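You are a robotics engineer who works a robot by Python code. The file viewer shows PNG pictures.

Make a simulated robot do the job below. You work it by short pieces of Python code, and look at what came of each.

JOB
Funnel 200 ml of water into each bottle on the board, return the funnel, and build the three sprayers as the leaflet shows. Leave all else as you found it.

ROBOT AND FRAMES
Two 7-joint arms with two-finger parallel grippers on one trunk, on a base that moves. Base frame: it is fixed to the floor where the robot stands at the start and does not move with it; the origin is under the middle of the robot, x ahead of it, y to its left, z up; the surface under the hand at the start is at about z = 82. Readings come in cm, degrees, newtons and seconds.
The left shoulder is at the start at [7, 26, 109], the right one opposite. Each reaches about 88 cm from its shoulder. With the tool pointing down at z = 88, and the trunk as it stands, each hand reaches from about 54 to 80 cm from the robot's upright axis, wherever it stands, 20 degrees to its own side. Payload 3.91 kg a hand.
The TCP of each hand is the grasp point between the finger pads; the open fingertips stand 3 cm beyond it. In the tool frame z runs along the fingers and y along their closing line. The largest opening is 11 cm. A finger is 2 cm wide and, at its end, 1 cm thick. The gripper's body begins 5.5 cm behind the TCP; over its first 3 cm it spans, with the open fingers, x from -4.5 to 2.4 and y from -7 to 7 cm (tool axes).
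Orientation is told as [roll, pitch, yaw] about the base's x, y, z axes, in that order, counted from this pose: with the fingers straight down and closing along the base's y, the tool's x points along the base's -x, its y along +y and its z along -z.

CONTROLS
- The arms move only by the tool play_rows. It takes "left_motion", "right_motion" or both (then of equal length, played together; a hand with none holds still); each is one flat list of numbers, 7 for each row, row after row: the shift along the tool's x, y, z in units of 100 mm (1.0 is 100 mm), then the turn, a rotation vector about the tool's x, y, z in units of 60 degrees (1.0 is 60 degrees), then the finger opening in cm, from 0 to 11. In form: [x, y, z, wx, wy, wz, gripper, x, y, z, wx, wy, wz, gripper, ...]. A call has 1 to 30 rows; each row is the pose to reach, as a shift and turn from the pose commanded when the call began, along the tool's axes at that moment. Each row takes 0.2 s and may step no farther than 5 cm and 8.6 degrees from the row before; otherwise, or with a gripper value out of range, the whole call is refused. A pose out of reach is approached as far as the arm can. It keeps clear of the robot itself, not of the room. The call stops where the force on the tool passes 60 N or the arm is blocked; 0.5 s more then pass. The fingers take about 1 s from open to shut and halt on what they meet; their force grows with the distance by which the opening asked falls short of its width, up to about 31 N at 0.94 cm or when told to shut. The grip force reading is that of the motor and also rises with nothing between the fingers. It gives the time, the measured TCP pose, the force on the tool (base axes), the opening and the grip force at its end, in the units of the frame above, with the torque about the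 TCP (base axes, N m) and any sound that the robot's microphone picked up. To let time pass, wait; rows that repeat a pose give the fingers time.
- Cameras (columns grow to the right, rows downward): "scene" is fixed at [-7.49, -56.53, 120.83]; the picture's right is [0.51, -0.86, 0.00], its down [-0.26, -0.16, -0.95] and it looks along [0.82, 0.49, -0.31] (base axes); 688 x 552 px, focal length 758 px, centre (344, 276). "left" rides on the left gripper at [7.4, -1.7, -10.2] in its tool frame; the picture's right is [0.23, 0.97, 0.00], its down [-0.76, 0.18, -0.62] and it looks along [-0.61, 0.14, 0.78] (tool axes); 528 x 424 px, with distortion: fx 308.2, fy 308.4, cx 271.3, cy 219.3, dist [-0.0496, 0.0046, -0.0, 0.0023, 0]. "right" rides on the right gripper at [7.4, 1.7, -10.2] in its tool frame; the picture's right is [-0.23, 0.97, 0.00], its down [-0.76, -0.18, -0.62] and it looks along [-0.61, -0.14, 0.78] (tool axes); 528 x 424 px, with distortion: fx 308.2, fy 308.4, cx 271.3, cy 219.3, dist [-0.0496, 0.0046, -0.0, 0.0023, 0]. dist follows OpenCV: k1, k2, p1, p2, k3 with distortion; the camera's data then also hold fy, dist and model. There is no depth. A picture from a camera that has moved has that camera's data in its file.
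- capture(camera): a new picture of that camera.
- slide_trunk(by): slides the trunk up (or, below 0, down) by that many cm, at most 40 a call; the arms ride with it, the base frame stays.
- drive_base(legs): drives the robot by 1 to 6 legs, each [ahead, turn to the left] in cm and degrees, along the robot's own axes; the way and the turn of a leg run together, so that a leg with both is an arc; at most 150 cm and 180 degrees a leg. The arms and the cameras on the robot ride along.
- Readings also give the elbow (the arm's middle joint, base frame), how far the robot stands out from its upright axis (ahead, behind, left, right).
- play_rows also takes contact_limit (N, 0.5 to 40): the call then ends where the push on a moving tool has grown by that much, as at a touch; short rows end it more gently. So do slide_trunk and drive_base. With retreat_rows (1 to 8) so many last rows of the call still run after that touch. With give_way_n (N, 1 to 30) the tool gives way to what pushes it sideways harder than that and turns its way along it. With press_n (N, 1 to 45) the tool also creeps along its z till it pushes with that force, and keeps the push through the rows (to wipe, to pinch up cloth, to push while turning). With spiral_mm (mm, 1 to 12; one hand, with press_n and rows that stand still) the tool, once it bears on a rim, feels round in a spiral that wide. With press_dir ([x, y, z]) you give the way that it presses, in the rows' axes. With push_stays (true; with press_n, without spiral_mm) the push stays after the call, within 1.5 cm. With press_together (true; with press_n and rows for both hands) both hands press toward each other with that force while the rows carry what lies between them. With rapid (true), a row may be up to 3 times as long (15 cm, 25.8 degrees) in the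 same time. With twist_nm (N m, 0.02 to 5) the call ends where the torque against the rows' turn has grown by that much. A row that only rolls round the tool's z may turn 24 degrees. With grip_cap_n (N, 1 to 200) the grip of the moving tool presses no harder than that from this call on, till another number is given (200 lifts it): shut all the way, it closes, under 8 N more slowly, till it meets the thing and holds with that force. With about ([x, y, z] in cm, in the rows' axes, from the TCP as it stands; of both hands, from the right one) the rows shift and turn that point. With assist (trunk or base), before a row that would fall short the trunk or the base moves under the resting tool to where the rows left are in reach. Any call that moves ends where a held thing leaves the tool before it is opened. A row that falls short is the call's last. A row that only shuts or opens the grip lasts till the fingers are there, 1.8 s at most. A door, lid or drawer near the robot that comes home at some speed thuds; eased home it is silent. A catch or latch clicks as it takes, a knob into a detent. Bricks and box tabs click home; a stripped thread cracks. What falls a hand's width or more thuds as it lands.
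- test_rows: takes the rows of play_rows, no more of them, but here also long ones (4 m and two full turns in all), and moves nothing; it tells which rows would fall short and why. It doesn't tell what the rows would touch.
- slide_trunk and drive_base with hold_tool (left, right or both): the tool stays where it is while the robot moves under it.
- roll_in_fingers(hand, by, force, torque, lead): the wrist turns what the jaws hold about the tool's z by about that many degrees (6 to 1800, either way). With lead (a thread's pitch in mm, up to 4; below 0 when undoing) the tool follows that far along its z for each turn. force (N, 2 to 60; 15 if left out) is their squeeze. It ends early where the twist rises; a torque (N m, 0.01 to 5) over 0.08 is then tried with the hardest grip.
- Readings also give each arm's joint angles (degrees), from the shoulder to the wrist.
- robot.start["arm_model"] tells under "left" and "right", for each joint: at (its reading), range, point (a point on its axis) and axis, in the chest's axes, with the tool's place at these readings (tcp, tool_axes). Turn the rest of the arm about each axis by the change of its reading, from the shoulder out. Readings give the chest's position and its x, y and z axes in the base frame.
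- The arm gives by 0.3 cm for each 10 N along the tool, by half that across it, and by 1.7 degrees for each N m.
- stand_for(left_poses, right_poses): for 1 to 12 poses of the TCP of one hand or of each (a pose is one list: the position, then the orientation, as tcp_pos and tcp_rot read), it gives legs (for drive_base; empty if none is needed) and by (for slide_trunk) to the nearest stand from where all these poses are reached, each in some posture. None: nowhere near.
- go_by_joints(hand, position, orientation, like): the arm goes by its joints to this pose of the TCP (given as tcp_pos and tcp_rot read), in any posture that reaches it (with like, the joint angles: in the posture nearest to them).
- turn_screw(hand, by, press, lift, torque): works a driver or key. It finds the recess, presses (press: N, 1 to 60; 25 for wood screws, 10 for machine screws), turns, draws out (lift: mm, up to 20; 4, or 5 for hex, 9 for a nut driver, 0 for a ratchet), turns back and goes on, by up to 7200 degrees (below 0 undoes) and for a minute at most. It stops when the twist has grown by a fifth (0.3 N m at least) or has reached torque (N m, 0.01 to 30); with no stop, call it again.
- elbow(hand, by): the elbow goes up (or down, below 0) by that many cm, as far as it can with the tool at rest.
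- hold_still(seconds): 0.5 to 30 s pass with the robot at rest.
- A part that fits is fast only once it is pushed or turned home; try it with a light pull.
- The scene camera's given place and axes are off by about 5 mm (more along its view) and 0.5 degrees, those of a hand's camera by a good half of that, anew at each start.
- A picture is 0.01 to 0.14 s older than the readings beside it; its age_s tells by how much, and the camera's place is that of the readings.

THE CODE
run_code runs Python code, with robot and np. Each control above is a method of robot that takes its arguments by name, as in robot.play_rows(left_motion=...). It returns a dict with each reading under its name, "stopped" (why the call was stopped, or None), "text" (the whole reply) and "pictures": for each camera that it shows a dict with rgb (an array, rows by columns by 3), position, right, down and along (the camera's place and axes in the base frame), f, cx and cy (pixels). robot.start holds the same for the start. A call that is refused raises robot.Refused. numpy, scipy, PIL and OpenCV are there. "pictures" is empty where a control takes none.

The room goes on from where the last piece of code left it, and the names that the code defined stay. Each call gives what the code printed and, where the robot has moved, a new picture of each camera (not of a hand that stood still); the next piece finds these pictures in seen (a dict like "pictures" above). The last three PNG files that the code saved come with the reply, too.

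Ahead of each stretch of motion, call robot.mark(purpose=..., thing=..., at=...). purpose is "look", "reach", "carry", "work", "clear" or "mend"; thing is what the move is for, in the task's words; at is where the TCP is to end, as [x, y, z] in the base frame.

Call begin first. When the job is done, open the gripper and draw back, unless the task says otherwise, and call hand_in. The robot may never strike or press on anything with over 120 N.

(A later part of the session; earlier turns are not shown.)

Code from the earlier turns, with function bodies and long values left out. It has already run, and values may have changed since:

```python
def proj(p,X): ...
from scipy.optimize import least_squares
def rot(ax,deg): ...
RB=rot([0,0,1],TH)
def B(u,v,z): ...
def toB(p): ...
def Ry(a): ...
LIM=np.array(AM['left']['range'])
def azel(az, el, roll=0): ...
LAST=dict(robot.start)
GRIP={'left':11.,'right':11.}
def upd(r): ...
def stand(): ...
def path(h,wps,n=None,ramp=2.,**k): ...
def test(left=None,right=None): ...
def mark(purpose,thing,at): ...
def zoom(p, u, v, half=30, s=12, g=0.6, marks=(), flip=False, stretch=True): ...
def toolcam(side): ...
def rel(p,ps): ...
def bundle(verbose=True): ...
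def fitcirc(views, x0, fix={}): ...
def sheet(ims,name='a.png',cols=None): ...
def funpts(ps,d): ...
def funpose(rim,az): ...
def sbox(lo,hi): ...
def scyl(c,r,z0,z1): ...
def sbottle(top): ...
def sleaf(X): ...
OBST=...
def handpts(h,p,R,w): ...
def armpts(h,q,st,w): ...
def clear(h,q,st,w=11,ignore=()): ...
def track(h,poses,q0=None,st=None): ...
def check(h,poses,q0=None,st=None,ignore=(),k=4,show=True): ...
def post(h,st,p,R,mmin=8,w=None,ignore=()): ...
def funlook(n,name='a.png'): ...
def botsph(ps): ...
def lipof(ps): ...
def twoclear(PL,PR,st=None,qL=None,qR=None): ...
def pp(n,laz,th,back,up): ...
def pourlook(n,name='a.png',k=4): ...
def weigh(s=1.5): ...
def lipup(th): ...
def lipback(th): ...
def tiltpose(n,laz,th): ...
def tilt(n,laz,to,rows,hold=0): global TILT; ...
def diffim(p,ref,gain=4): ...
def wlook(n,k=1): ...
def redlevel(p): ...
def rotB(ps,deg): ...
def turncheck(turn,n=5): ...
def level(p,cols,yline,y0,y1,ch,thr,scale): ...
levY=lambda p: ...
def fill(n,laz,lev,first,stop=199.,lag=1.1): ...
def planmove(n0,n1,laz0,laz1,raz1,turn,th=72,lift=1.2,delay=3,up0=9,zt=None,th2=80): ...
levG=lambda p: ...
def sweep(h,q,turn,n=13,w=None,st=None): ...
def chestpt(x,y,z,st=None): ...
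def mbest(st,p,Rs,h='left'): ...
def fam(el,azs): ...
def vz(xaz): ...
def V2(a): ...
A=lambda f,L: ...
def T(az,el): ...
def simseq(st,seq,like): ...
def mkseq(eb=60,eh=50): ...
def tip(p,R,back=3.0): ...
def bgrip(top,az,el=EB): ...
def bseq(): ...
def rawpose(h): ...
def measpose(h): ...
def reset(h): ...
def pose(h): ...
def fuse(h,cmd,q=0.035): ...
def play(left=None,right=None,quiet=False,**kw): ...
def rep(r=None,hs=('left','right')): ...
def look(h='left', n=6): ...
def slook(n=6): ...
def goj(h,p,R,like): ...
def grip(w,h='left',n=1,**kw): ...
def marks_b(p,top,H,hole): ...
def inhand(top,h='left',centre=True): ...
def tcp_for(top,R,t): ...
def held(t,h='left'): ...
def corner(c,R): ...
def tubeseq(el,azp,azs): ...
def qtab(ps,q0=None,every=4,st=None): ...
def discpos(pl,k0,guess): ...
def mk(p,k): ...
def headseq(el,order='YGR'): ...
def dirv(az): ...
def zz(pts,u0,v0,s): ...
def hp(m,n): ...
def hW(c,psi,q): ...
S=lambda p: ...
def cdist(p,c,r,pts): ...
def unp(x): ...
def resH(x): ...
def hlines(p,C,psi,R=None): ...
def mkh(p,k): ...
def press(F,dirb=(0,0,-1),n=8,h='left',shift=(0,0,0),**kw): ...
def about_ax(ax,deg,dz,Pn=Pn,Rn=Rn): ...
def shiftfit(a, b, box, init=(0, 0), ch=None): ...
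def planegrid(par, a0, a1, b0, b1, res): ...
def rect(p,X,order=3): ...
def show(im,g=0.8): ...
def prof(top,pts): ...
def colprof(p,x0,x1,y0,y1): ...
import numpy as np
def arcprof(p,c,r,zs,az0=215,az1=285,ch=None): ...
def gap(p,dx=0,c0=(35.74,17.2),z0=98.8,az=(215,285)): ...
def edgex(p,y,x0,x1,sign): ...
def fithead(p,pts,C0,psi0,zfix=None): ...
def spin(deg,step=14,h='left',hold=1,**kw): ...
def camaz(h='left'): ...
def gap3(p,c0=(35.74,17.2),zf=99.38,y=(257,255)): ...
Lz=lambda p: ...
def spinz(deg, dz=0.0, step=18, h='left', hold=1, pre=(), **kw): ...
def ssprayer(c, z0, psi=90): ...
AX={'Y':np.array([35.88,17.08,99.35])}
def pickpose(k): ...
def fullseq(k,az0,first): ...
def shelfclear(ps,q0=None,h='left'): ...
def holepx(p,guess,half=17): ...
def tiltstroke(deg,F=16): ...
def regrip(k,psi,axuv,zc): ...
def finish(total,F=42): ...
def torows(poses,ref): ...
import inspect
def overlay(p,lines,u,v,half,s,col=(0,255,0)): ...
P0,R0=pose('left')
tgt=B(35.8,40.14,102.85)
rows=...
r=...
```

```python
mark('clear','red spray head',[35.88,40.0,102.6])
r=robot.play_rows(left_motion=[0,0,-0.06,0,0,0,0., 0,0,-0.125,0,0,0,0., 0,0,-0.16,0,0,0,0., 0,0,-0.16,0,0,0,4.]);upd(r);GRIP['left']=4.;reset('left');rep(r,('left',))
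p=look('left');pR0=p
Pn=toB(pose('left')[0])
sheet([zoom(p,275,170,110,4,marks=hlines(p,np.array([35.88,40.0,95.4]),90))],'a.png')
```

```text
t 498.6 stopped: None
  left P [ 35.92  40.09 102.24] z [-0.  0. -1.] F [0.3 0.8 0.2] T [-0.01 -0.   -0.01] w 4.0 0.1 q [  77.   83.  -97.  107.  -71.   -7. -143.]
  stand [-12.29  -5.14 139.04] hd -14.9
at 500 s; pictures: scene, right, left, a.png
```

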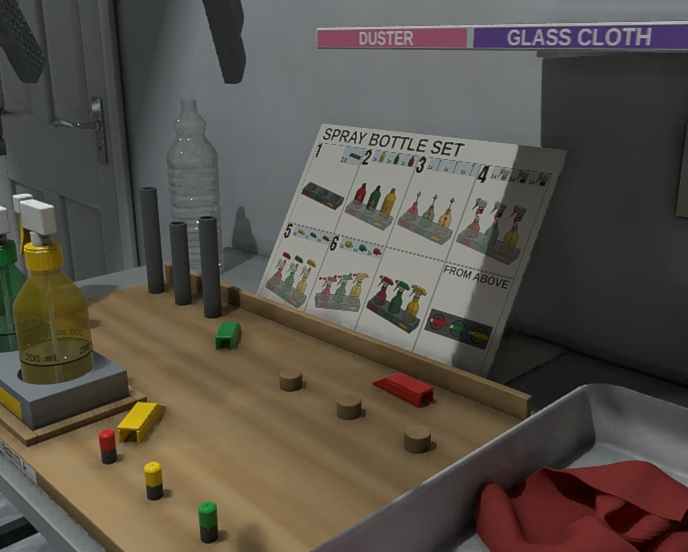

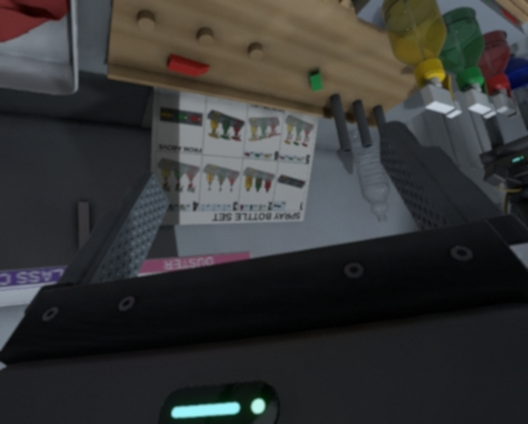

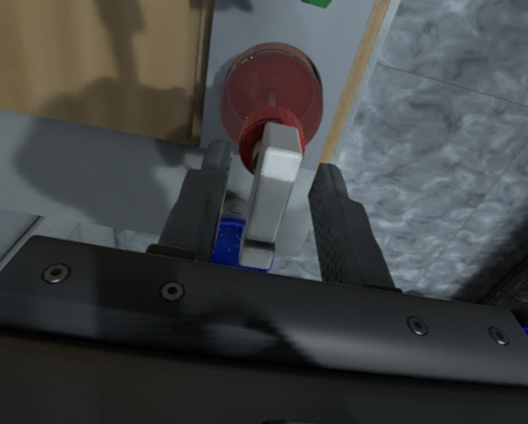

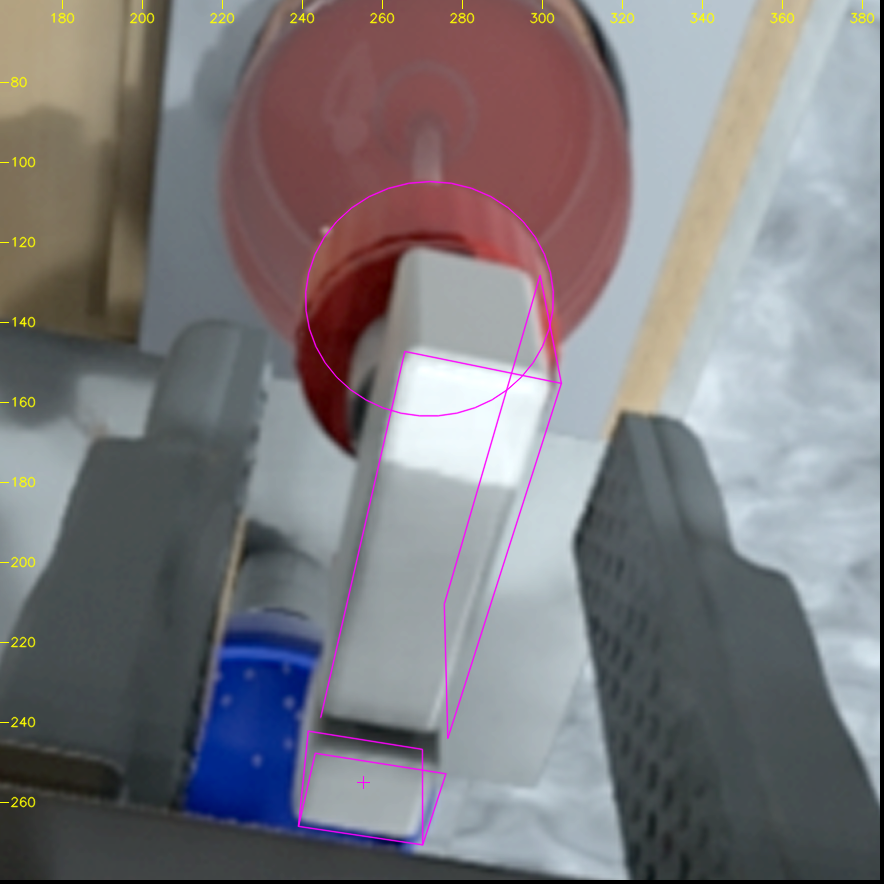

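```python
AX['R']=np.array([35.92,40.0,95.4]);OBST['headR']=ssprayer(AX['R'][:2],AX['R'][2]);OBST.pop('nubR',None)
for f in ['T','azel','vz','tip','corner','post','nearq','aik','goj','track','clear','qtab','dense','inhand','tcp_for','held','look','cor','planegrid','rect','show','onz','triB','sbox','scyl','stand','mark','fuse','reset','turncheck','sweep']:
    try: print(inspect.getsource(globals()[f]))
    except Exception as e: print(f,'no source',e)
print(LIM)
```

```text
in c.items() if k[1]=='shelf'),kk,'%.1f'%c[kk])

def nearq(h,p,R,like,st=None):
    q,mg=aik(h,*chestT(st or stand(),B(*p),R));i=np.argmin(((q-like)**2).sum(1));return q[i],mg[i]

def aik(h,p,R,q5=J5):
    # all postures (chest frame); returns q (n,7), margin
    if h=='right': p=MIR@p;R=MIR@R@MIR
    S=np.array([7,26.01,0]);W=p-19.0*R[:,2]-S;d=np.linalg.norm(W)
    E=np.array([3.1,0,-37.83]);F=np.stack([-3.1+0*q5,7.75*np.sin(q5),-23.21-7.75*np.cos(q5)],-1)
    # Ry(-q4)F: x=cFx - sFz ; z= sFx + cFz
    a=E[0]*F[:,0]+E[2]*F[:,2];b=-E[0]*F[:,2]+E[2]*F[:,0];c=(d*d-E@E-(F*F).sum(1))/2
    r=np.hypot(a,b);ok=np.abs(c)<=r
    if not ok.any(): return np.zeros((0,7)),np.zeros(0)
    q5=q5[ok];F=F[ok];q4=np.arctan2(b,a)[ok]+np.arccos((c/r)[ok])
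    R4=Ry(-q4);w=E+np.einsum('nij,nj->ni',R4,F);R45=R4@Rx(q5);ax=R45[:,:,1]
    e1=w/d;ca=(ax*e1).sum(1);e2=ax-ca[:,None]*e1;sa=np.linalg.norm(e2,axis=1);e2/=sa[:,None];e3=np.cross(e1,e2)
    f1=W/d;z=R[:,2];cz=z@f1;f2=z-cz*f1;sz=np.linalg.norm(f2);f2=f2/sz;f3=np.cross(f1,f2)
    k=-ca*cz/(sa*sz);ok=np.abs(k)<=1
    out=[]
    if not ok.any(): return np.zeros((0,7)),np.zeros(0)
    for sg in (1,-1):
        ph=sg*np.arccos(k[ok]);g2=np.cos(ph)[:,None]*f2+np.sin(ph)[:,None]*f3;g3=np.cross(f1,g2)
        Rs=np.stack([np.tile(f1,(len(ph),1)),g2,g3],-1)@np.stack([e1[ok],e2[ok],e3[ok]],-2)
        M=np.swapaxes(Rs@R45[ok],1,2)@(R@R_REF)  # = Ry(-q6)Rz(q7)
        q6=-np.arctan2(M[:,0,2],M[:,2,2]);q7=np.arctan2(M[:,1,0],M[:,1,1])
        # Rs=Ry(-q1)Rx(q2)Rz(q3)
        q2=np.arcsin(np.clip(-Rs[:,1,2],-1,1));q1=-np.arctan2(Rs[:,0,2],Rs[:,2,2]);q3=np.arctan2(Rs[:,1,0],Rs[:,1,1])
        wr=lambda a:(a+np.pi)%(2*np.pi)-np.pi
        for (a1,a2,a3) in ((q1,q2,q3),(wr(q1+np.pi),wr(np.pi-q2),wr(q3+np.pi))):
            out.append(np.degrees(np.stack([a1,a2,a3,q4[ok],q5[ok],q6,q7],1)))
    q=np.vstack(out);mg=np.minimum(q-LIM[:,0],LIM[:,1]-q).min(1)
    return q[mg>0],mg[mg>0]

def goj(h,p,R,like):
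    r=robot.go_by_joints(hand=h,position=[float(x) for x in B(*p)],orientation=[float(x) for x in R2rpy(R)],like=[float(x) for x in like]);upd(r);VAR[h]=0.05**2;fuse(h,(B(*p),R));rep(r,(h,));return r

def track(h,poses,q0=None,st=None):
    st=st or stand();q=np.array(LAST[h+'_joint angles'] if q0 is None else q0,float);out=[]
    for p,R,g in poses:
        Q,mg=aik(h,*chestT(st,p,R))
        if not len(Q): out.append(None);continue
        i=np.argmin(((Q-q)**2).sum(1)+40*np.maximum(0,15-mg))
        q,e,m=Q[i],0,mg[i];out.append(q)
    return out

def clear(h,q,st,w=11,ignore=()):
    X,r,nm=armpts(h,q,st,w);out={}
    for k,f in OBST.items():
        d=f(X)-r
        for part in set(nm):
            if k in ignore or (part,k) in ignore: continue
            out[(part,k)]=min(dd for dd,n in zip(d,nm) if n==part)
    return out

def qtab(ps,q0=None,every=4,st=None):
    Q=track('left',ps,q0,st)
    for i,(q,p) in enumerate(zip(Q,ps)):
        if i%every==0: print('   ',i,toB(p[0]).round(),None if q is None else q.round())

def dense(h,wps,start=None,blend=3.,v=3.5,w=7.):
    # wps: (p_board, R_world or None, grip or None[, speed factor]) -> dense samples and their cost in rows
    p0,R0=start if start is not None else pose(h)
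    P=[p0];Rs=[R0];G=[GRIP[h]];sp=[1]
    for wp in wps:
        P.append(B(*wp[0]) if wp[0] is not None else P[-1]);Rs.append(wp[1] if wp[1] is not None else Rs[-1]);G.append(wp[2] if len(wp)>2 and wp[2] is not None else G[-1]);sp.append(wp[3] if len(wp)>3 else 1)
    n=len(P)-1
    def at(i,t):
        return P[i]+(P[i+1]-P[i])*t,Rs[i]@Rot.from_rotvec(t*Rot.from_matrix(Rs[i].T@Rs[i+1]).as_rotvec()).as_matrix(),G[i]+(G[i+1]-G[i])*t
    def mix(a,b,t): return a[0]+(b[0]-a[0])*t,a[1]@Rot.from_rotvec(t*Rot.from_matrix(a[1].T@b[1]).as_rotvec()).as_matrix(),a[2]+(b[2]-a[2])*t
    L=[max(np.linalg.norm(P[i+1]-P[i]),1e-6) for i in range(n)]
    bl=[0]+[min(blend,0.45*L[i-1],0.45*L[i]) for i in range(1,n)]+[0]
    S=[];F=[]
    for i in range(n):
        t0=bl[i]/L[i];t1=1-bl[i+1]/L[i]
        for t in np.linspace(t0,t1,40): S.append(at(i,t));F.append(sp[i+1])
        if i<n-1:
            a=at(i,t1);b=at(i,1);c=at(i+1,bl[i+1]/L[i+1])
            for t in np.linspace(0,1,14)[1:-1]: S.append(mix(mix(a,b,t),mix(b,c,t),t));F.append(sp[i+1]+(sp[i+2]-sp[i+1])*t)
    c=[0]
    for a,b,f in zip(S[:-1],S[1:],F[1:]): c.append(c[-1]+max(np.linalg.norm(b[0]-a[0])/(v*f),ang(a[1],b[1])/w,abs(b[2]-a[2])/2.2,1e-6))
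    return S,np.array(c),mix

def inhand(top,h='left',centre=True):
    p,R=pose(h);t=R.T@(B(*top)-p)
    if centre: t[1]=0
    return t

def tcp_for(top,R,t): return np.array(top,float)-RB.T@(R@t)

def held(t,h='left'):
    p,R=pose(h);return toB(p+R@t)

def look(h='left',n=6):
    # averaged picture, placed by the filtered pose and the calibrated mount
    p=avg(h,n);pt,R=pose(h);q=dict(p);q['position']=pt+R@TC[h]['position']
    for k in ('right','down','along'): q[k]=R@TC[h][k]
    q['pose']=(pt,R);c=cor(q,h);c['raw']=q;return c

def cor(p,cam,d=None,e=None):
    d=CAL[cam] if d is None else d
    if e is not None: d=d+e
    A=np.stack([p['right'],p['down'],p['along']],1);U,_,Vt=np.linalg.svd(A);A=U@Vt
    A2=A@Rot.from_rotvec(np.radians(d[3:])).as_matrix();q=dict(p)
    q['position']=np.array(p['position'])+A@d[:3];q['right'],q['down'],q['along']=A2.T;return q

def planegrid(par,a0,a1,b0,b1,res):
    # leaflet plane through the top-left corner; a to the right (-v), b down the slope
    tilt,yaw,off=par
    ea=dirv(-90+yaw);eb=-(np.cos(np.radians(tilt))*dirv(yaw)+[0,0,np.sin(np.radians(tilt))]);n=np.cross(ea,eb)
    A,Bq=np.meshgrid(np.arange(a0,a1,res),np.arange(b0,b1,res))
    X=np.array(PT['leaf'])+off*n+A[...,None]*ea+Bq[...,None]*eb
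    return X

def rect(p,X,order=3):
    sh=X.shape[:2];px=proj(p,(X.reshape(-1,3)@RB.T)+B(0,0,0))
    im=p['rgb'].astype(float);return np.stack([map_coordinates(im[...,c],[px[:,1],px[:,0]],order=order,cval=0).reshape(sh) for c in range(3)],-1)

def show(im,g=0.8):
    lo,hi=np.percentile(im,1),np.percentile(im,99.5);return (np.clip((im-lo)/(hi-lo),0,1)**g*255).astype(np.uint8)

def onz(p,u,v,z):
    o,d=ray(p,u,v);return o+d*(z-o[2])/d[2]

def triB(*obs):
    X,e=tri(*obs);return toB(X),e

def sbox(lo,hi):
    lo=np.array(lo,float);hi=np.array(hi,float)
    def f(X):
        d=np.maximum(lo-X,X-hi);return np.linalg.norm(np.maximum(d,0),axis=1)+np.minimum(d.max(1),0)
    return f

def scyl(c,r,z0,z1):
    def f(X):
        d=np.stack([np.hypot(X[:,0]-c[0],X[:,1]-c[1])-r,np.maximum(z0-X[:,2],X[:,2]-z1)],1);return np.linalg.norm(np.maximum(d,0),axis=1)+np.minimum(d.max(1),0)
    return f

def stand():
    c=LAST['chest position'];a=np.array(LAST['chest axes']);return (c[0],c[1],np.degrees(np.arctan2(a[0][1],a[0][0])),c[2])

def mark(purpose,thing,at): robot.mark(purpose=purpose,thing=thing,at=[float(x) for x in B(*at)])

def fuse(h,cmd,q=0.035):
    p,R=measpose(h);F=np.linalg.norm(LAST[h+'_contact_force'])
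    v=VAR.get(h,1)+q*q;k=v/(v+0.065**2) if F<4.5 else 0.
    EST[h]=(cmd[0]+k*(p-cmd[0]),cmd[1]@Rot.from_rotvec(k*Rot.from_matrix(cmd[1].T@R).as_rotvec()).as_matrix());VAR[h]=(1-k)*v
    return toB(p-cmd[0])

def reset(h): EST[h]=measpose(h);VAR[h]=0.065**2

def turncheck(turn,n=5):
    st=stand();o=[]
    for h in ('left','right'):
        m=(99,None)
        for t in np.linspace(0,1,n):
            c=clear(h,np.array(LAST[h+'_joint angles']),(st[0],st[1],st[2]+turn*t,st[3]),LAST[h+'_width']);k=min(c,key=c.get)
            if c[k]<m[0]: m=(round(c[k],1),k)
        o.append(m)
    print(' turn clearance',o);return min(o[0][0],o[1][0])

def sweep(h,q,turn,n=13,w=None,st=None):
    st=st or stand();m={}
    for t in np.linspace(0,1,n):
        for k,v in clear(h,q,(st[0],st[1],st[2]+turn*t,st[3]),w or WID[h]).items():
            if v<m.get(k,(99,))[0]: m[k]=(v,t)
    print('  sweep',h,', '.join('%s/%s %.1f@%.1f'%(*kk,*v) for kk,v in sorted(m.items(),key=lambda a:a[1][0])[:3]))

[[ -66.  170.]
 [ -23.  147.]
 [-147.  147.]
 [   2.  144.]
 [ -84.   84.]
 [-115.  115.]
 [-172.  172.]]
at 500 s; pictures: none, as the robot has not moved
```

```python
S=slook()
sheet([zoom(S,140,422,35,12),zoom(S,228,335,35,12),zoom(S,403,390,35,12),zoom(S,150,480,70,6)],'a.png',2)
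```

```text
a.png offsets [(0, 0), (844, 0), (0, 844), (844, 844)]
at 504 s; pictures: a.png
```

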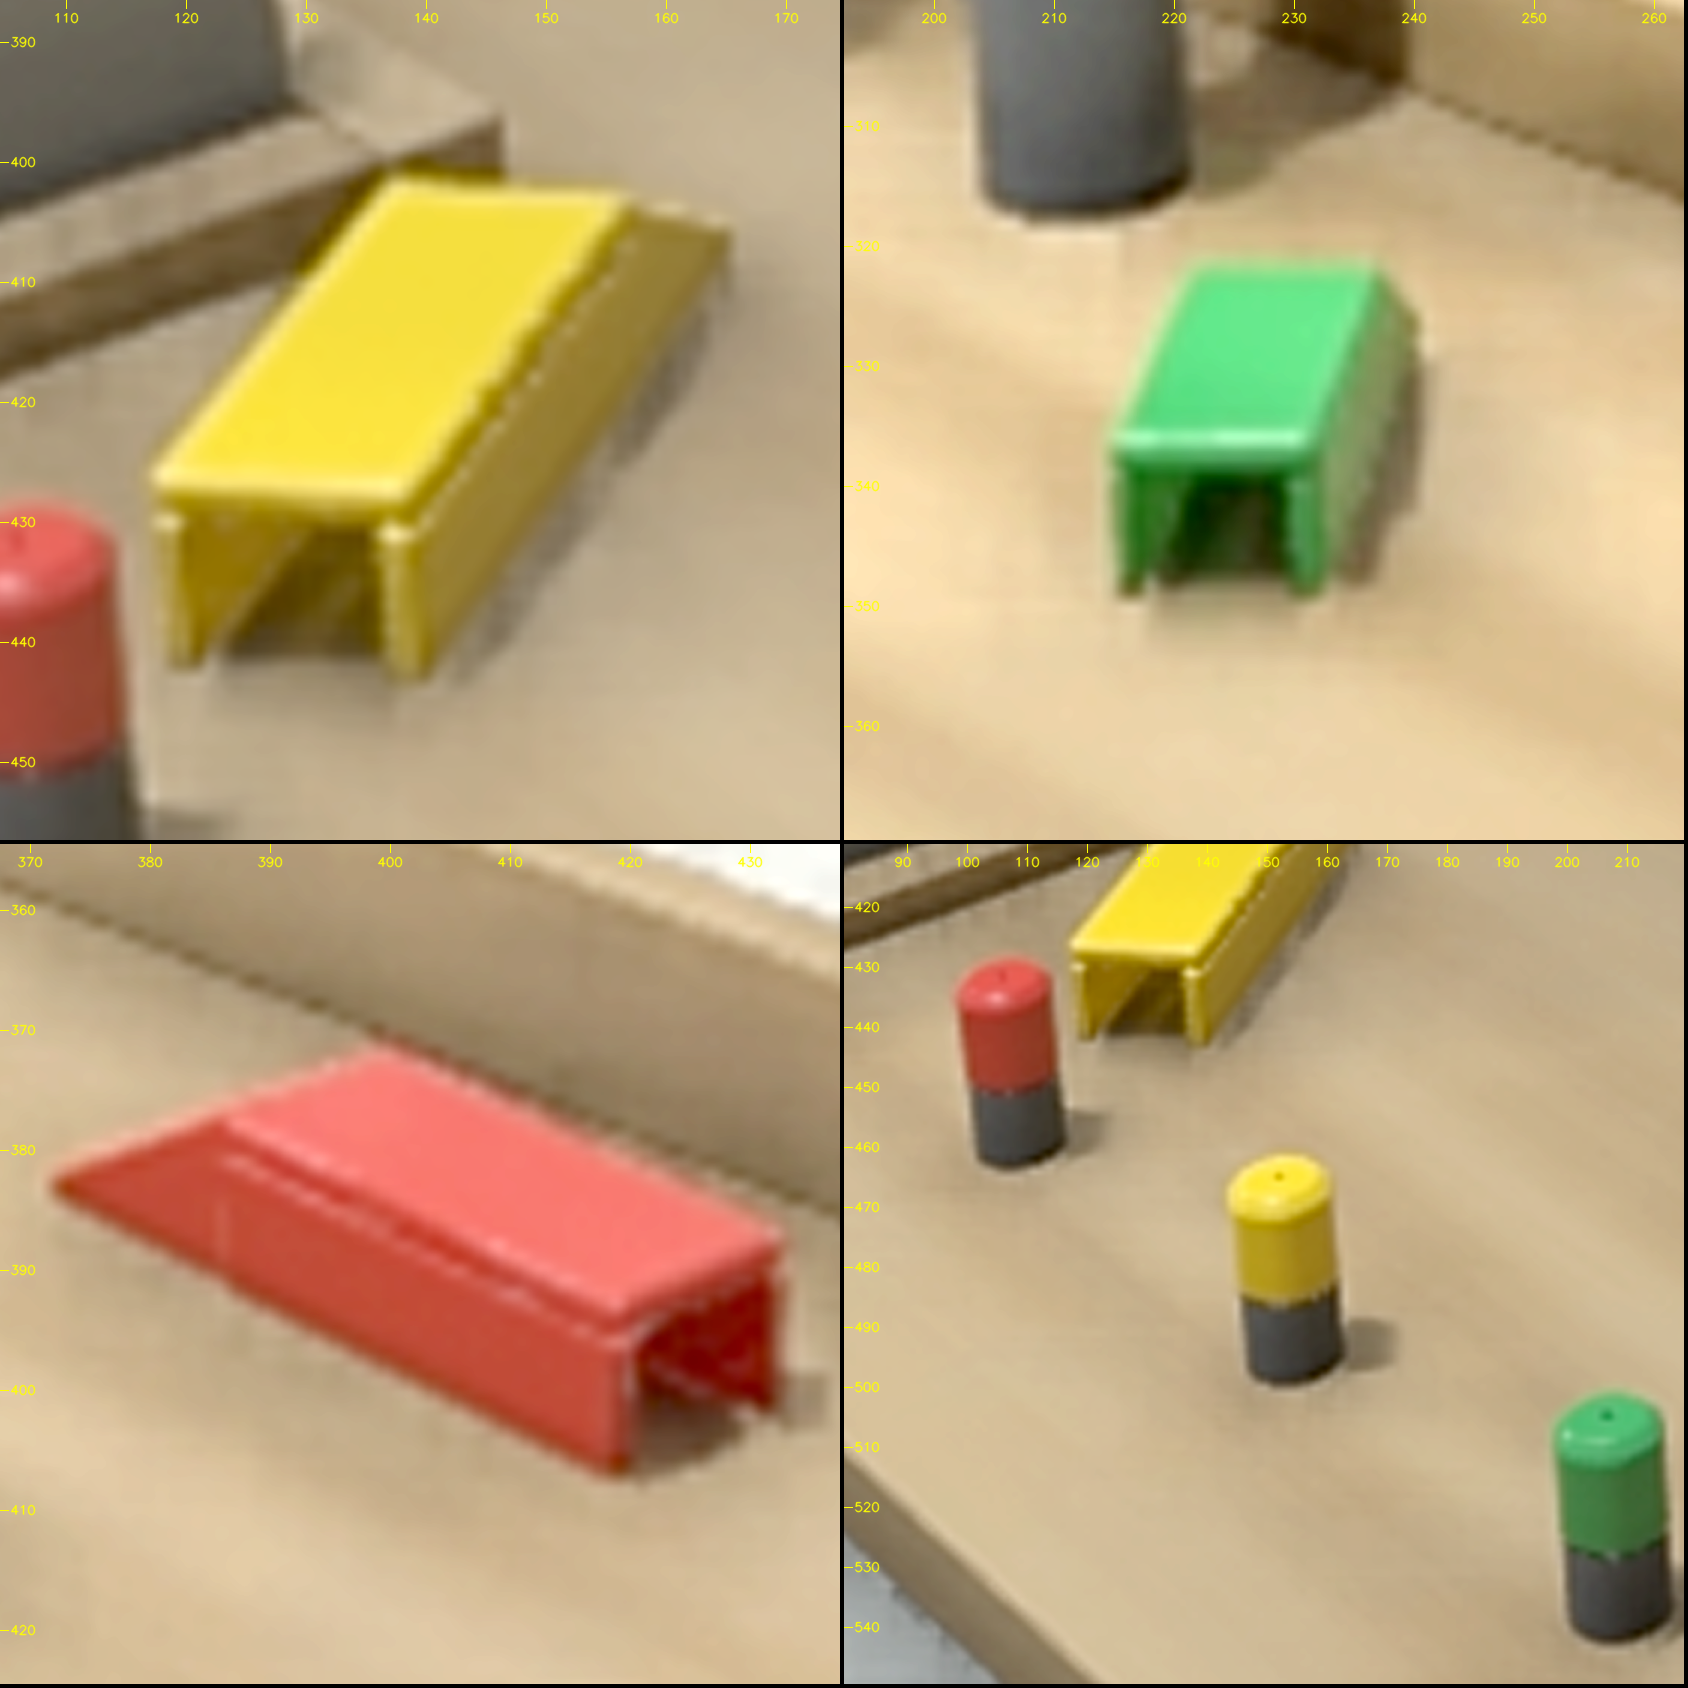

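```python
SM=dict(L=7.5,Lt=5.6,w=1.0,h=1.6)
def sp_(m,n):
    # shroud frame: origin front-bottom-centre, a toward the front (body at a<0), b to its left
    b={'l':1,'r':-1}[n[-1]]*m['w']
    return np.array({'TF':[0,b,m['h']],'TB':[-m['Lt'],b,m['h']],'BF':[0,b,0],'TT':[-m['L'],b,0],'BB':[-m['Lt'],b,0]}[n[:2]],float)
def sW(C,psi,q): return B(*(np.array(C)+q[0]*dirv(psi)+q[1]*dirv(psi+90)+[0,0,q[2]]))
# seen from the front, picture-left is the shroud's right
obs={'Y':(S,dict(zip(['TFr','TFl','TBr','TBl','TTl','BFr','BFl'],zz([(152,475),(415,490),(383,178),(635,200),(735,245),(170,668),(430,682)],105,387,12)))),
'R':(S,dict(zip(['TFr','TFl','TBr','TBl','TTr','BFr','BFl'],zz([(630,466),(787,394),(222,269),(388,196),(48,346),(628,634),(780,568)],368,355,12)))),
'G':(S,dict(zip(['TFr','TFl','TBr','TBl','BFr','BFl','TTl'],zz([(265,435),(472,437),(350,260),(538,262),(272,597),(480,595),(578,330)],193,300,12))))}
def f(x):
    m=dict(zip(('L','Lt','w','h'),x[:4]));r=[]
    for i,k in enumerate('YRG'):
        u,v,ps=x[4+3*i:7+3*i];p,pts=obs[k]
        for n,px in pts.items(): r+=list(proj(p,sW([u,v,83.9],ps,sp_(m,n)))-px)
    return r
s=least_squares(f,[7.5,5.6,1,1.6,37,4.2,-140,63.2,-10.8,-95,56.9,16.7,-135]);print(s.x.round(2),np.round(s.fun,1))
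SM=dict(zip(('L','Lt','w','h'),s.x[:4]));SH={k:(np.r_[s.x[4+3*i:6+3*i],83.9],s.x[6+3*i]) for i,k in enumerate('YRG')}
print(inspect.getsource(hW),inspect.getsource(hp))
```

```text
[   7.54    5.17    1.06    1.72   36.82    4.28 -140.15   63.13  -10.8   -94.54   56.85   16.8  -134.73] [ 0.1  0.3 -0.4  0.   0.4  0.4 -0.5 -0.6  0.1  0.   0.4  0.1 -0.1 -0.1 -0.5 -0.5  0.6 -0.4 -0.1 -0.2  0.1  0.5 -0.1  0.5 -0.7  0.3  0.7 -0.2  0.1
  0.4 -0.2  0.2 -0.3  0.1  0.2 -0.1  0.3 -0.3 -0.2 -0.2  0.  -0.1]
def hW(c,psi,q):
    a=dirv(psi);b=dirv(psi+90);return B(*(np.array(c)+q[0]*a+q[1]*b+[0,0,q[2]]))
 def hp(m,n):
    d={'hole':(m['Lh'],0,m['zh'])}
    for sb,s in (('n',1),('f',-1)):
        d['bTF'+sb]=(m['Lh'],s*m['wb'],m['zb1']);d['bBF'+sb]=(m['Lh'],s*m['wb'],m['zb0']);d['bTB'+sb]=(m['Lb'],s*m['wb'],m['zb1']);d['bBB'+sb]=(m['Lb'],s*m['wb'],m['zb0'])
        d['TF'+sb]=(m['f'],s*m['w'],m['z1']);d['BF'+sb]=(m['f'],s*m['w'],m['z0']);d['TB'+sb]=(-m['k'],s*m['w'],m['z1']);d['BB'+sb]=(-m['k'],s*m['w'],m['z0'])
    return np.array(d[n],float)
at 504 s; pictures: none, as the robot has not moved
```

```python
def shgrip(k,R,a=2.6,zt=84.08):
    # TCP so that the lowest fingertip corner is at zt and the pad's middle lies a behind the front
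    C,ps=SH[k];z=RB.T@R[:,2];x=RB.T@R[:,0]
    zc=zt+abs(x[2])*1.0                      # height of the fingertip's centre
    mid=C-a*dirv(ps);back=(85.0-zc)/(-z[2])   # along the tool from the tip up to mid height
    return np.r_[mid[:2],85.0]-(3-back)*z
st=stand()
cands={'Y':vz(SH['Y'][1]+180),'G':azel(SH['G'][1]+180,65),'Gv':vz(SH['G'][1]+180),'G75':azel(SH['G'][1]+180,75),'R':T(SH['R'][1],70),'R60':T(SH['R'][1],60),'R78':T(SH['R'][1],78)}
for n,R in cands.items():
    k=n[0];P=shgrip(k,R);print(n,'pick',P.round(2));post('left',st,B(*P),R,w=4.5,ignore=('board','table'))
    Rz=rot([0,0,1],90-SH[k][1]);off=RB.T@Rz@RB@(P-SH[k][0])
    Pp=AX[k]+[0,2.6,4.8]+off;print(n,'place',Pp.round(2));post('left',st,B(*Pp),Rz@R,w=2.1,ignore=('head'+k,))
```

```text
) 5.0
G place [ 35.76  29.84 105.52]
   [ 109.   84. -131.  112.  -52.   12. -138.] m16 elbow [ 17.  53. 139.] shelf 33.5 ('finger', 'botG') 3.7
   [  92.   85. -112.  112.  -54.   12. -139.] m30 elbow [ 17.  53. 138.] shelf 33.5 ('finger', 'botG') 3.7
   [  74.   85.  -92.  112.  -57.   11. -139.] m27 elbow [ 16.  53. 137.] shelf 33.5 ('finger', 'botG') 3.7
   [  55.   85.  -72.  112.  -60.   10. -140.] m24 elbow [ 16.  53. 136.] shelf 33.5 ('finger', 'botG') 3.7
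   [  37.   84.  -52.  112.  -63.   10. -140.] m21 elbow [ 16.  53. 135.] shelf 33.5 ('finger', 'botG') 3.7
   [  22.   82.  -33.  111.  -67.    9. -141.] m17 elbow [ 16.  53. 134.] shelf 33.5 ('finger', 'botG') 3.7
   [ -51.  135.  -24.  114.   16.   16. -121.] m12 elbow [ 30.  39. 153.] shelf 33.5 ('finger', 'botG') 3.7
   [  10.   77.  -15.  110.  -76.    6. -143.] m8 elbow [ 15.  52. 130.] shelf 33.5 ('finger', 'botG') 3.7
   [ -46.  125.  -15.  114.   -2.   17. -126.] m20 elbow [ 26.  44. 152.] shelf 33.5 ('finger', 'botG') 3.7
   [ -42.  114.   -4.  114.  -20.   16. -131.] m24 elbow [ 22.  49. 148.] shelf 33.5 ('finger', 'botG') 3.7
   [ -46.  103.   14.  113.  -39.   14. -135.] m20 elbow [ 19.  52. 143.] shelf 33.5 ('finger', 'botG') 3.7
   [ -58.   98.   32.  113.  -48.   13. -137.] m8 elbow [ 18.  52. 140.] shelf 33.5 ('finger', 'botG') 3.7
   [ 106.   21.  128.  111.   68.    9. -110.] m16 elbow [ 38.  25. 147.] shelf 33.1 ('finger', 'botG') 3.7
   [ 115.   29.  139.  113.   49.   13. -114.] m8 elbow [ 35.  30. 151.] shelf 33.5 ('finger', 'botG') 3.7
Gv pick [58.68 18.65 87.08]
   [  72.   19. -137.   30.  -42.   31.    2.] m10 elbow [ 37.  20. 126.] shelf 15.7 ('cam', 'tube3') -1.2
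   [  67.   14. -127.   12.  -53.   33.  -13.] m10 elbow [ 35.  16. 123.] shelf 14.7 ('cam', 'tube3') -1.2
   [ 56.  20. -21.  12. -53. -54. -78.] m10 elbow [ 35.  22. 121.] shelf 20.5 ('cam', 'tube3') -1.2
   [ 48.  19.  -3.  27. -46. -70. -88.] m25 elbow [ 32.  23. 117.] shelf 20.2 ('cam', 'tube3') -1.2
   [  42.   15.    9.   37.  -30.  -80. -106.] m35 elbow [ 30.  21. 114.] shelf 19.8 ('cam', 'tube3') -1.2
   [  40.   12.   11.   42.  -12.  -83. -124.] m32 elbow [ 28.  19. 113.] shelf 19.6 ('cam', 'tube3') -1.2
   [  40.    9.   12.   43.    6.  -84. -141.] m31 elbow [ 28.  18. 112.] shelf 19.5 ('cam', 'tube3') -1.2
   [  42.    7.   13.   40.   24.  -82. -158.] m14 elbow [ 29.  16. 113.] shelf 17.7 ('cam', 'tube3') -1.2
   [ 70.  11. 139.  21.  50.  30.  98.] m8 elbow [ 36.  19. 124.] shelf 20.1 ('cam', 'tube3') -1.2
Gv place [ 35.76  28.8  105.38]
   [ 104.   69. -126.  121.  -68.   -7. -117.] m16 elbow [ 25.  48. 141.] shelf 28.1 ('finger', 'botG') 3.7
   [  90.   72. -107.  120.  -76.   -8. -117.] m8 elbow [ 24.  48. 138.] shelf 28.1 ('finger', 'botG') 3.7
   [ -53.  132.    5.  122.  -32.   -3. -112.] m13 elbow [ 30.  39. 152.] shelf 28.1 ('finger', 'botG') 3.7
   [ -58.  120.   23.  122.  -50.   -5. -114.] m8 elbow [ 27.  44. 147.] shelf 28.1 ('finger', 'botG') 3.7
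   [ 92.  -7. 110. 121.  72.  -8. -97.] m12 elbow [ 37.   7. 140.] shelf 19.3 ('finger', 'botG') 3.7
   [103.  -1. 125. 121.  54.  -5. -99.] m22 elbow [ 38.  10. 146.] shelf 24.8 ('finger', 'botG') 3.7
   [ 113.    7.  139.  122.   35.   -3. -102.] m8 elbow [ 37.  15. 151.] shelf 28.1 ('finger', 'botG') 3.7
G75 pick [58.26 18.22 87.24]
   [  75.   23. -130.   49.  -47.    1.    8.] m17 elbow [ 37.  22. 128.] shelf 13.0 ('cam', 'tube3') 2.4
   [  70.   26. -112.   45.  -54.   -8.   -4.] m30 elbow [ 36.  23. 126.] shelf 13.2 ('cam', 'tube3') 2.4
   [ 65.  27. -93.  42. -60. -19. -16.] m24 elbow [ 35.  24. 124.] shelf 14.2 ('cam', 'tube3') 2.4
   [ 59.  27. -74.  41. -62. -31. -27.] m22 elbow [ 34.  25. 122.] shelf 15.7 ('cam', 'tube3') 2.4
   [ 53.  27. -56.  41. -62. -44. -37.] m22 elbow [ 33.  25. 120.] shelf 17.5 ('cam', 'tube3') 2.4
   [ 47.  25. -37.  43. -59. -57. -50.] m25 elbow [ 31.  25. 117.] shelf 18.5 ('cam', 'tube3') 2.4
   [ 40.  22. -19.  48. -50. -69. -67.] m34 elbow [ 29.  25. 114.] shelf 18.3 ('fore', 'headY') 1.2
   [ 35.  19.  -9.  53. -36. -77. -86.] m38 elbow [ 27.  23. 111.] shelf 17.8 ('fore', 'headY') -1.7
   [  32.   15.   -5.   57.  -19.  -80. -104.] m35 elbow [ 25.  22. 110.] shelf 17.4 ('fore', 'headY') -3.3
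   [  31.   13.   -4.   58.   -0.  -81. -122.] m34 elbow [ 24.  20. 109.] shelf 17.1 ('fore', 'headY') -4.1
   [  32.   10.   -3.   57.   18.  -80. -140.] m32 elbow [ 24.  18. 109.] shelf 17.0 ('fore', 'headY') -4.3
   [  34.    6.   -0.   53.   36.  -77. -158.] m14 elbow [ 25.  16. 110.] shelf 15.8 ('fore', 'headY') -3.5
   [ 45.  -4.  27.  42.  60. -54. 163.] m9 elbow [ 29.  10. 114.] shelf 11.6 ('cam', 'tube3') 2.4
   [ 55.  -8.  61.  41.  62. -27. 139.] m15 elbow [ 31.   7. 118.] shelf 10.6 ('cam', 'tube3') 2.4
   [ 61.  -9.  82.  44.  57. -13. 125.] m14 elbow [ 33.   7. 121.] shelf 11.1 ('cam', 'tube3') 2.4
   [ 67.  -9. 102.  48.  50.  -1. 112.] m14 elbow [ 34.   6. 124.] shelf 11.6 ('cam', 'tube3') 2.4
G75 place [ 35.76  29.4  105.54]
   [ 107.   79. -128.  117.  -58.    3. -131.] m19 elbow [ 20.  51. 140.] shelf 31.1 ('finger', 'botG') 3.7
   [  92.   81. -109.  116.  -63.    2. -131.] m21 elbow [ 19.  52. 138.] shelf 31.1 ('finger', 'botG') 3.7
   [  75.   81.  -90.  116.  -66.    2. -132.] m18 elbow [ 19.  52. 137.] shelf 31.1 ('finger', 'botG') 3.7
   [  58.   81.  -70.  116.  -70.    1. -133.] m14 elbow [ 19.  52. 135.] shelf 31.1 ('finger', 'botG') 3.7
   [  42.   79.  -50.  115.  -76.   -0. -133.] m8 elbow [ 18.  52. 133.] shelf 31.1 ('finger', 'botG') 3.7
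   [ -49.  135.  -15.  118.   -2.    8. -120.] m12 elbow [ 29.  39. 154.] shelf 31.1 ('finger', 'botG') 3.7
   [ -46.  123.   -4.  118.  -20.    7. -123.] m20 elbow [ 26.  45. 151.] shelf 31.1 ('finger', 'botG') 3.7
   [ -48.  111.   13.  117.  -38.    6. -127.] m18 elbow [ 22.  49. 146.] shelf 31.1 ('finger', 'botG') 3.7
   [ -58.  104.   31.  117.  -50.    4. -129.] m8 elbow [ 21.  51. 143.] shelf 31.1 ('finger', 'botG') 3.7
   [ 106.   12.  127.  116.   62.    3. -108.] m20 elbow [ 38.  19. 147.] shelf 29.9 ('finger', 'botG') 3.7
   [ 115.   20.  139.  117.   43.    5. -111.] m8 elbow [ 36.  24. 152.] shelf 31.1 ('finger', 'botG') 3.7
R pick [63.4  -7.4  87.24]
R place [ 35.92  39.18 103.54]
   [ 106.   67. -137.  114.  -76.  -17. -119.] m8 elbow [ 26.  47. 141.] shelf 33.9 ('finger', 'botR') 3.5
   [ 73.  -8.  92. 114.  72. -17. -86.] m12 elbow [ 36.   7. 128.] shelf 16.0 ('finger', 'botR') 3.5
   [ 86.  -6. 109. 116.  54. -13. -90.] m17 elbow [ 37.   8. 135.] shelf 17.5 ('finger', 'botR') 3.5
   [ 97.   0. 124. 116.  36. -10. -94.] m23 elbow [ 38.  11. 142.] shelf 22.0 ('finger', 'botR') 3.5
   [107.   9. 139. 117.  17.  -8. -98.] m8 elbow [ 38.  16. 147.] shelf 28.4 ('finger', 'botR') 3.5
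R60 pick [63.43 -6.96 87.18]
R60 place [ 35.92  38.74 103.48]
   [ 61. -15.  78. 115.  74. -18. -74.] m8 elbow [ 31.   3. 121.] shelf 17.2 ('cam', 'headG') 2.8
   [ 80. -14. 106. 117.  47. -13. -79.] m9 elbow [ 35.   3. 132.] shelf 16.2 ('cam', 'headG') 2.8
   [ 92.  -9. 123. 118.  29. -11. -83.] m14 elbow [ 37.   5. 139.] shelf 18.7 ('cam', 'headG') 2.8
   [102.  -0. 139. 118.  10. -10. -88.] m8 elbow [ 38.  10. 144.] shelf 23.5 ('cam', 'headG') 2.8
R78 pick [63.37 -7.74 87.22]
R78 place [ 35.92  39.53 103.52]
   [ 100.   76. -124.  112.  -76.  -14. -129.] m8 elbow [ 22.  50. 139.] shelf 36.0 ('finger', 'botR') 3.5
   [ -55.  137.  -12.  115.  -23.   -5. -117.] m10 elbow [ 31.  37. 152.] shelf 36.0 ('finger', 'botR') 3.5
   [ -53.  125.    2.  114.  -42.   -7. -122.] m13 elbow [ 28.  43. 150.] shelf 36.0 ('finger', 'botR') 3.5
   [ -58.  114.   20.  113.  -58.  -10. -126.] m8 elbow [ 25.  47. 145.] shelf 36.0 ('finger', 'botR') 3.5
   [ 90.   2. 112. 113.  58. -10. -97.] m25 elbow [ 39.  12. 138.] shelf 20.3 ('finger', 'botR') 3.5
   [ 101.    8.  126.  114.   40.   -7. -101.] m21 elbow [ 39.  16. 144.] shelf 25.8 ('finger', 'botR') 3.5
   [ 110.   16.  139.  115.   22.   -5. -106.] m8 elbow [ 38.  21. 149.] shelf 32.7 ('finger', 'botR') 3.5
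at 504 s; pictures: none, as the robot has not moved
```

```python
for k in 'YGR':
    C,ps_=SH[k]
    def mk(C=C,ps_=ps_):
        a=dirv(ps_);b=dirv(ps_+90);fb=sbox([-7.5,-1.06,0],[0,1.06,1.72])
        return lambda X:fb(np.stack([(X-C)@a,(X-C)@b,(X-C)[:,2]],1))
    OBST['sh'+k]=mk()
RY=vz(SH['Y'][1]+180);PY=shgrip('Y',RY);print(PY)
P0=toB(pose('left')[0]);R0=pose('left')[1]
ps=path('left',[(P0+[0,0,4.5],R0,4.),([38.5,29,111],vz(-62),4.),([40.5,12,110.5],vz(-5),4.5),(PY+[0.8,-0.6,14],vz(30),4.5),(PY+[0,0,5.5],RY,4.5)],w=7.5,v=3.2)
q=check('left',ps,k=6,ignore=('headR',));qtab(ps);test(left=ps)
ps2=path('left',[(PY,RY,4.0)],start=ps[-1][:2]);check('left',ps2,q0=q,k=6,ignore=('shY','board','table'))
```

```text
[38.82  5.95 87.08]
 check left 22 rows margin 2 jump 13 end q [  81.   30. -120.   99.  -57.  -13.   32.] elbow [ 38.  25. 132.] | finger/headY 1.8@9, body/botY 1.8@21, finger/headG 1.9@3, body/headY 2.1@19, finger/botR 3.2@0, finger/rack 3.2@21
    0 [ 36.  40. 103.] [  80.   84.  -99.  107.  -72.   -7. -143.]
    4 [ 38.  32. 110.] [  96.   75. -104.  116.  -82.   -2. -105.]
    8 [ 39.  23. 111.] [ 109.   59. -121.  120.  -72.    1.  -58.]
    12 [ 40.  14. 110.] [ 107.   45. -121.  117.  -68.    2.  -16.]
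    16 [ 40.   7. 104.] [  96.   35. -119.  111.  -64.   -4.   18.]
    20 [39.  6. 93.] [  82.   30. -120.  100.  -58.  -12.   32.]
test(22 rows): every row is in reach
 check left 4 rows margin 26 jump 3 end q [  74.   28. -121.   91.  -52.  -14.   27.] elbow [ 37.  24. 128.] | body/botY 0.7@3, w6/headY 1.7@3, finger/rack 2.4@3, body/headY 2.4@0, finger/botY 4.0@3, w6/botY 4.0@3
at 507 s; pictures: scene
```

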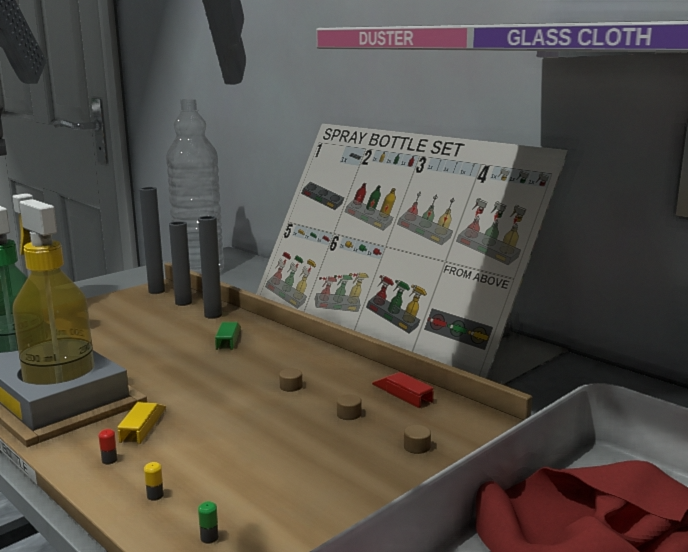

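```python
RY=azel(SH['Y'][1]+180,65);PY=shgrip('Y',RY);print(PY);zY=RB.T@RY[:,2]
ps=path('left',[(P0+[0,0,5.5],R0,4.),([38.5,29,111.8],azel(-62,82),4.),([39.5,12,111.3],azel(-8,76),4.5),(PY+[-1.5,-2.5,14],azel(28,68),4.5),(PY-5*zY,RY,4.5)],w=7.5,v=3.2)
q=check('left',ps,k=6,ignore=('headR',));qtab(ps);test(left=ps)
ps2=path('left',[(PY,RY,4.0)],start=ps[-1][:2]);check('left',ps2,q0=q,k=6,ignore=('shY','board','table'))
```

```text
[38.02  5.29 87.22]
 check left 23 rows margin 3 jump 13 end q [  82.    7. -134.  103.  -71.  -29.   66.] elbow [ 38.  11. 132.] | finger/headY 2.4@10, finger/headG 2.9@3, finger/botR 3.1@0, finger/shY 3.2@22, finger/nozR 3.2@22, finger/rack 4.3@22
    0 [ 36.  40. 103.] [  80.   84.  -99.  107.  -72.   -7. -143.]
    4 [ 37.  33. 110.] [  94.   81.  -99.  116.  -80.   -0. -113.]
    8 [ 39.  24. 112.] [ 105.   69. -112.  125.  -72.   -5.  -65.]
    12 [ 39.  14. 111.] [ 105.   51. -117.  129.  -70.  -15.  -15.]
    16 [ 38.   7. 105.] [ 101.   24. -127.  126.  -69.  -25.   37.]
    20 [36.  4. 95.] [  87.    8. -134.  108.  -70.  -27.   65.]
test(23 rows): every row is in reach
 check left 4 rows margin 13 jump 4 end q [  75.   11. -132.   93.  -68.  -33.   55.] elbow [ 37.  14. 128.] | finger/rack 2.8@3, finger/nozR 3.1@0, body/botY 3.4@3, body/nozR 3.8@3, body/nozY 4.5@3, finger/botY 4.9@3
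at 510 s; pictures: scene
```

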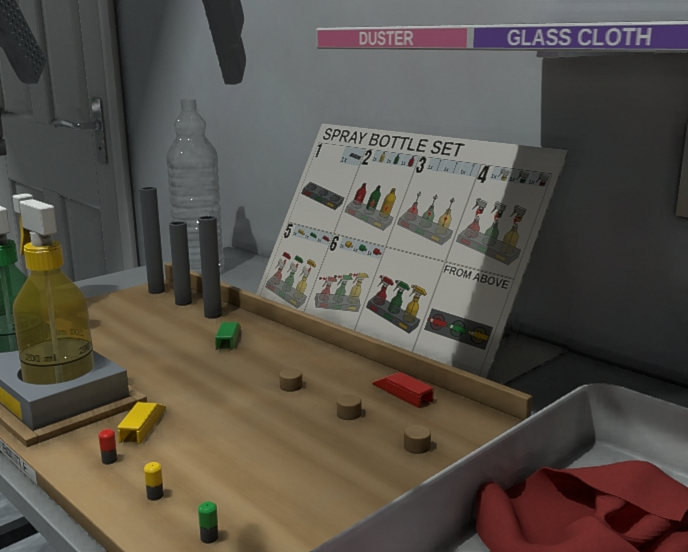

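```python
def armgap(ql,qr,st=None,wl=4,wr=11):
    st=st or stand();X,r,n=armpts('left',ql,st,wl);Y,s,m=armpts('right',qr,st,wr)
    D=np.linalg.norm(X[:,None]-Y[None],axis=2)-r[:,None]-s[None];i,j=np.unravel_index(D.argmin(),D.shape);return round(D[i,j],1),n[i],m[j]
qr=np.array(LAST['right_joint angles'])
g=min(armgap(q,qr) for q in track('left',ps+ps2));print(g)
if g[0]>2.5:
    mark('reach','yellow shroud',PY)
    play(left=ps);p=look('left');pSY0=p
    def slines(p,C,psi):
        f=lambda n:sW(C,psi,sp_(SM,n))
        return [proj(p,np.array([f(n) for n in l])) for l in (('TFl','TFr','TBr','TBl','TFl'),('TBl','TTl','TTr','TBr'),('TFl','BFl','TTl'),('TFr','BFr','TTr'))]
    c=proj(p,sW(*SH['Y'],[-3.5,0,1]));sheet([zoom(p,c[0],c[1],80,6,marks=slines(p,*SH['Y']))],'a.png')
```

```text
(np.float64(2.1), 'fore', 'finger')
at 510 s; pictures: none, as the robot has not moved
```

```python
ps=path('left',[(P0+[0,0,5.5],R0,4.),([38.5,29,111.8],azel(-62,84),4.),([40.5,12,111.3],azel(-8,84),4.5),(PY+[0.8,-1.0,13.5],azel(28,78),4.5),(PY-4.5*zY,RY,4.5)],w=7.5,v=3.2)
q=check('left',ps,k=6,ignore=('headR',))
gs=[armgap(q,qr) for q in track('left',ps+ps2)];print([g[0] for g in gs],min(gs))
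```

```text
check left 23 rows margin 2 jump 12 end q [  82.    7. -134.  102.  -70.  -29.   65.] elbow [ 38.  11. 131.] | finger/headY 2.5@9, finger/shY 2.8@22, finger/headG 2.9@3, finger/botR 3.1@0, finger/nozR 3.1@22, body/headY 3.6@18
[np.float64(32.0), np.float64(32.0), np.float64(32.0), np.float64(32.0), np.float64(32.0), np.float64(32.0), np.float64(32.0), np.float64(31.5), np.float64(29.1), np.float64(26.9), np.float64(25.0), np.float64(23.1), np.float64(20.5), np.float64(18.1), np.float64(16.4), np.float64(15.3), np.float64(12.8), np.float64(10.5), np.float64(8.4), np.float64(7.3), np.float64(4.5), np.float64(3.3), np.float64(3.2), np.float64(3.3), np.float64(5.0), np.float64(6.8), np.float64(7.4)] (np.float64(3.2), 'w5', 'finger')
at 510 s; pictures: none, as the robot has not moved
```

```python
def slines(p,C,psi):
    f=lambda n:sW(C,psi,sp_(SM,n))
    return [proj(p,np.array([f(n) for n in l])) for l in (('TFl','TFr','TBr','TBl','TFl'),('TBl','TTl','TTr','TBr'),('TFl','BFl','TTl'),('TFr','BFr','TTr'))]
mark('reach','yellow shroud',PY)
play(left=ps);p=look('left');pSY0=p
c=proj(p,sW(*SH['Y'],[-3.5,0,1]));sheet([zoom(p,c[0],c[1],80,6,marks=slines(p,*SH['Y']))],'a.png')
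```

```text
meas-cmd [-0.04  0.14  0.07]
t 515.0 stopped: None
  left P [36.54  4.14 91.34] z [ 0.32  0.27 -0.91] F [-0.   0.1 -0.1] T [-0.02 -0.01  0.  ] w 4.48 0.1 q [  79.   10. -129.  102.  -75.  -31.   64.]
  stand [-12.22  -5.   138.94] hd -14.9
at 517 s; pictures: scene, left, a.png
```

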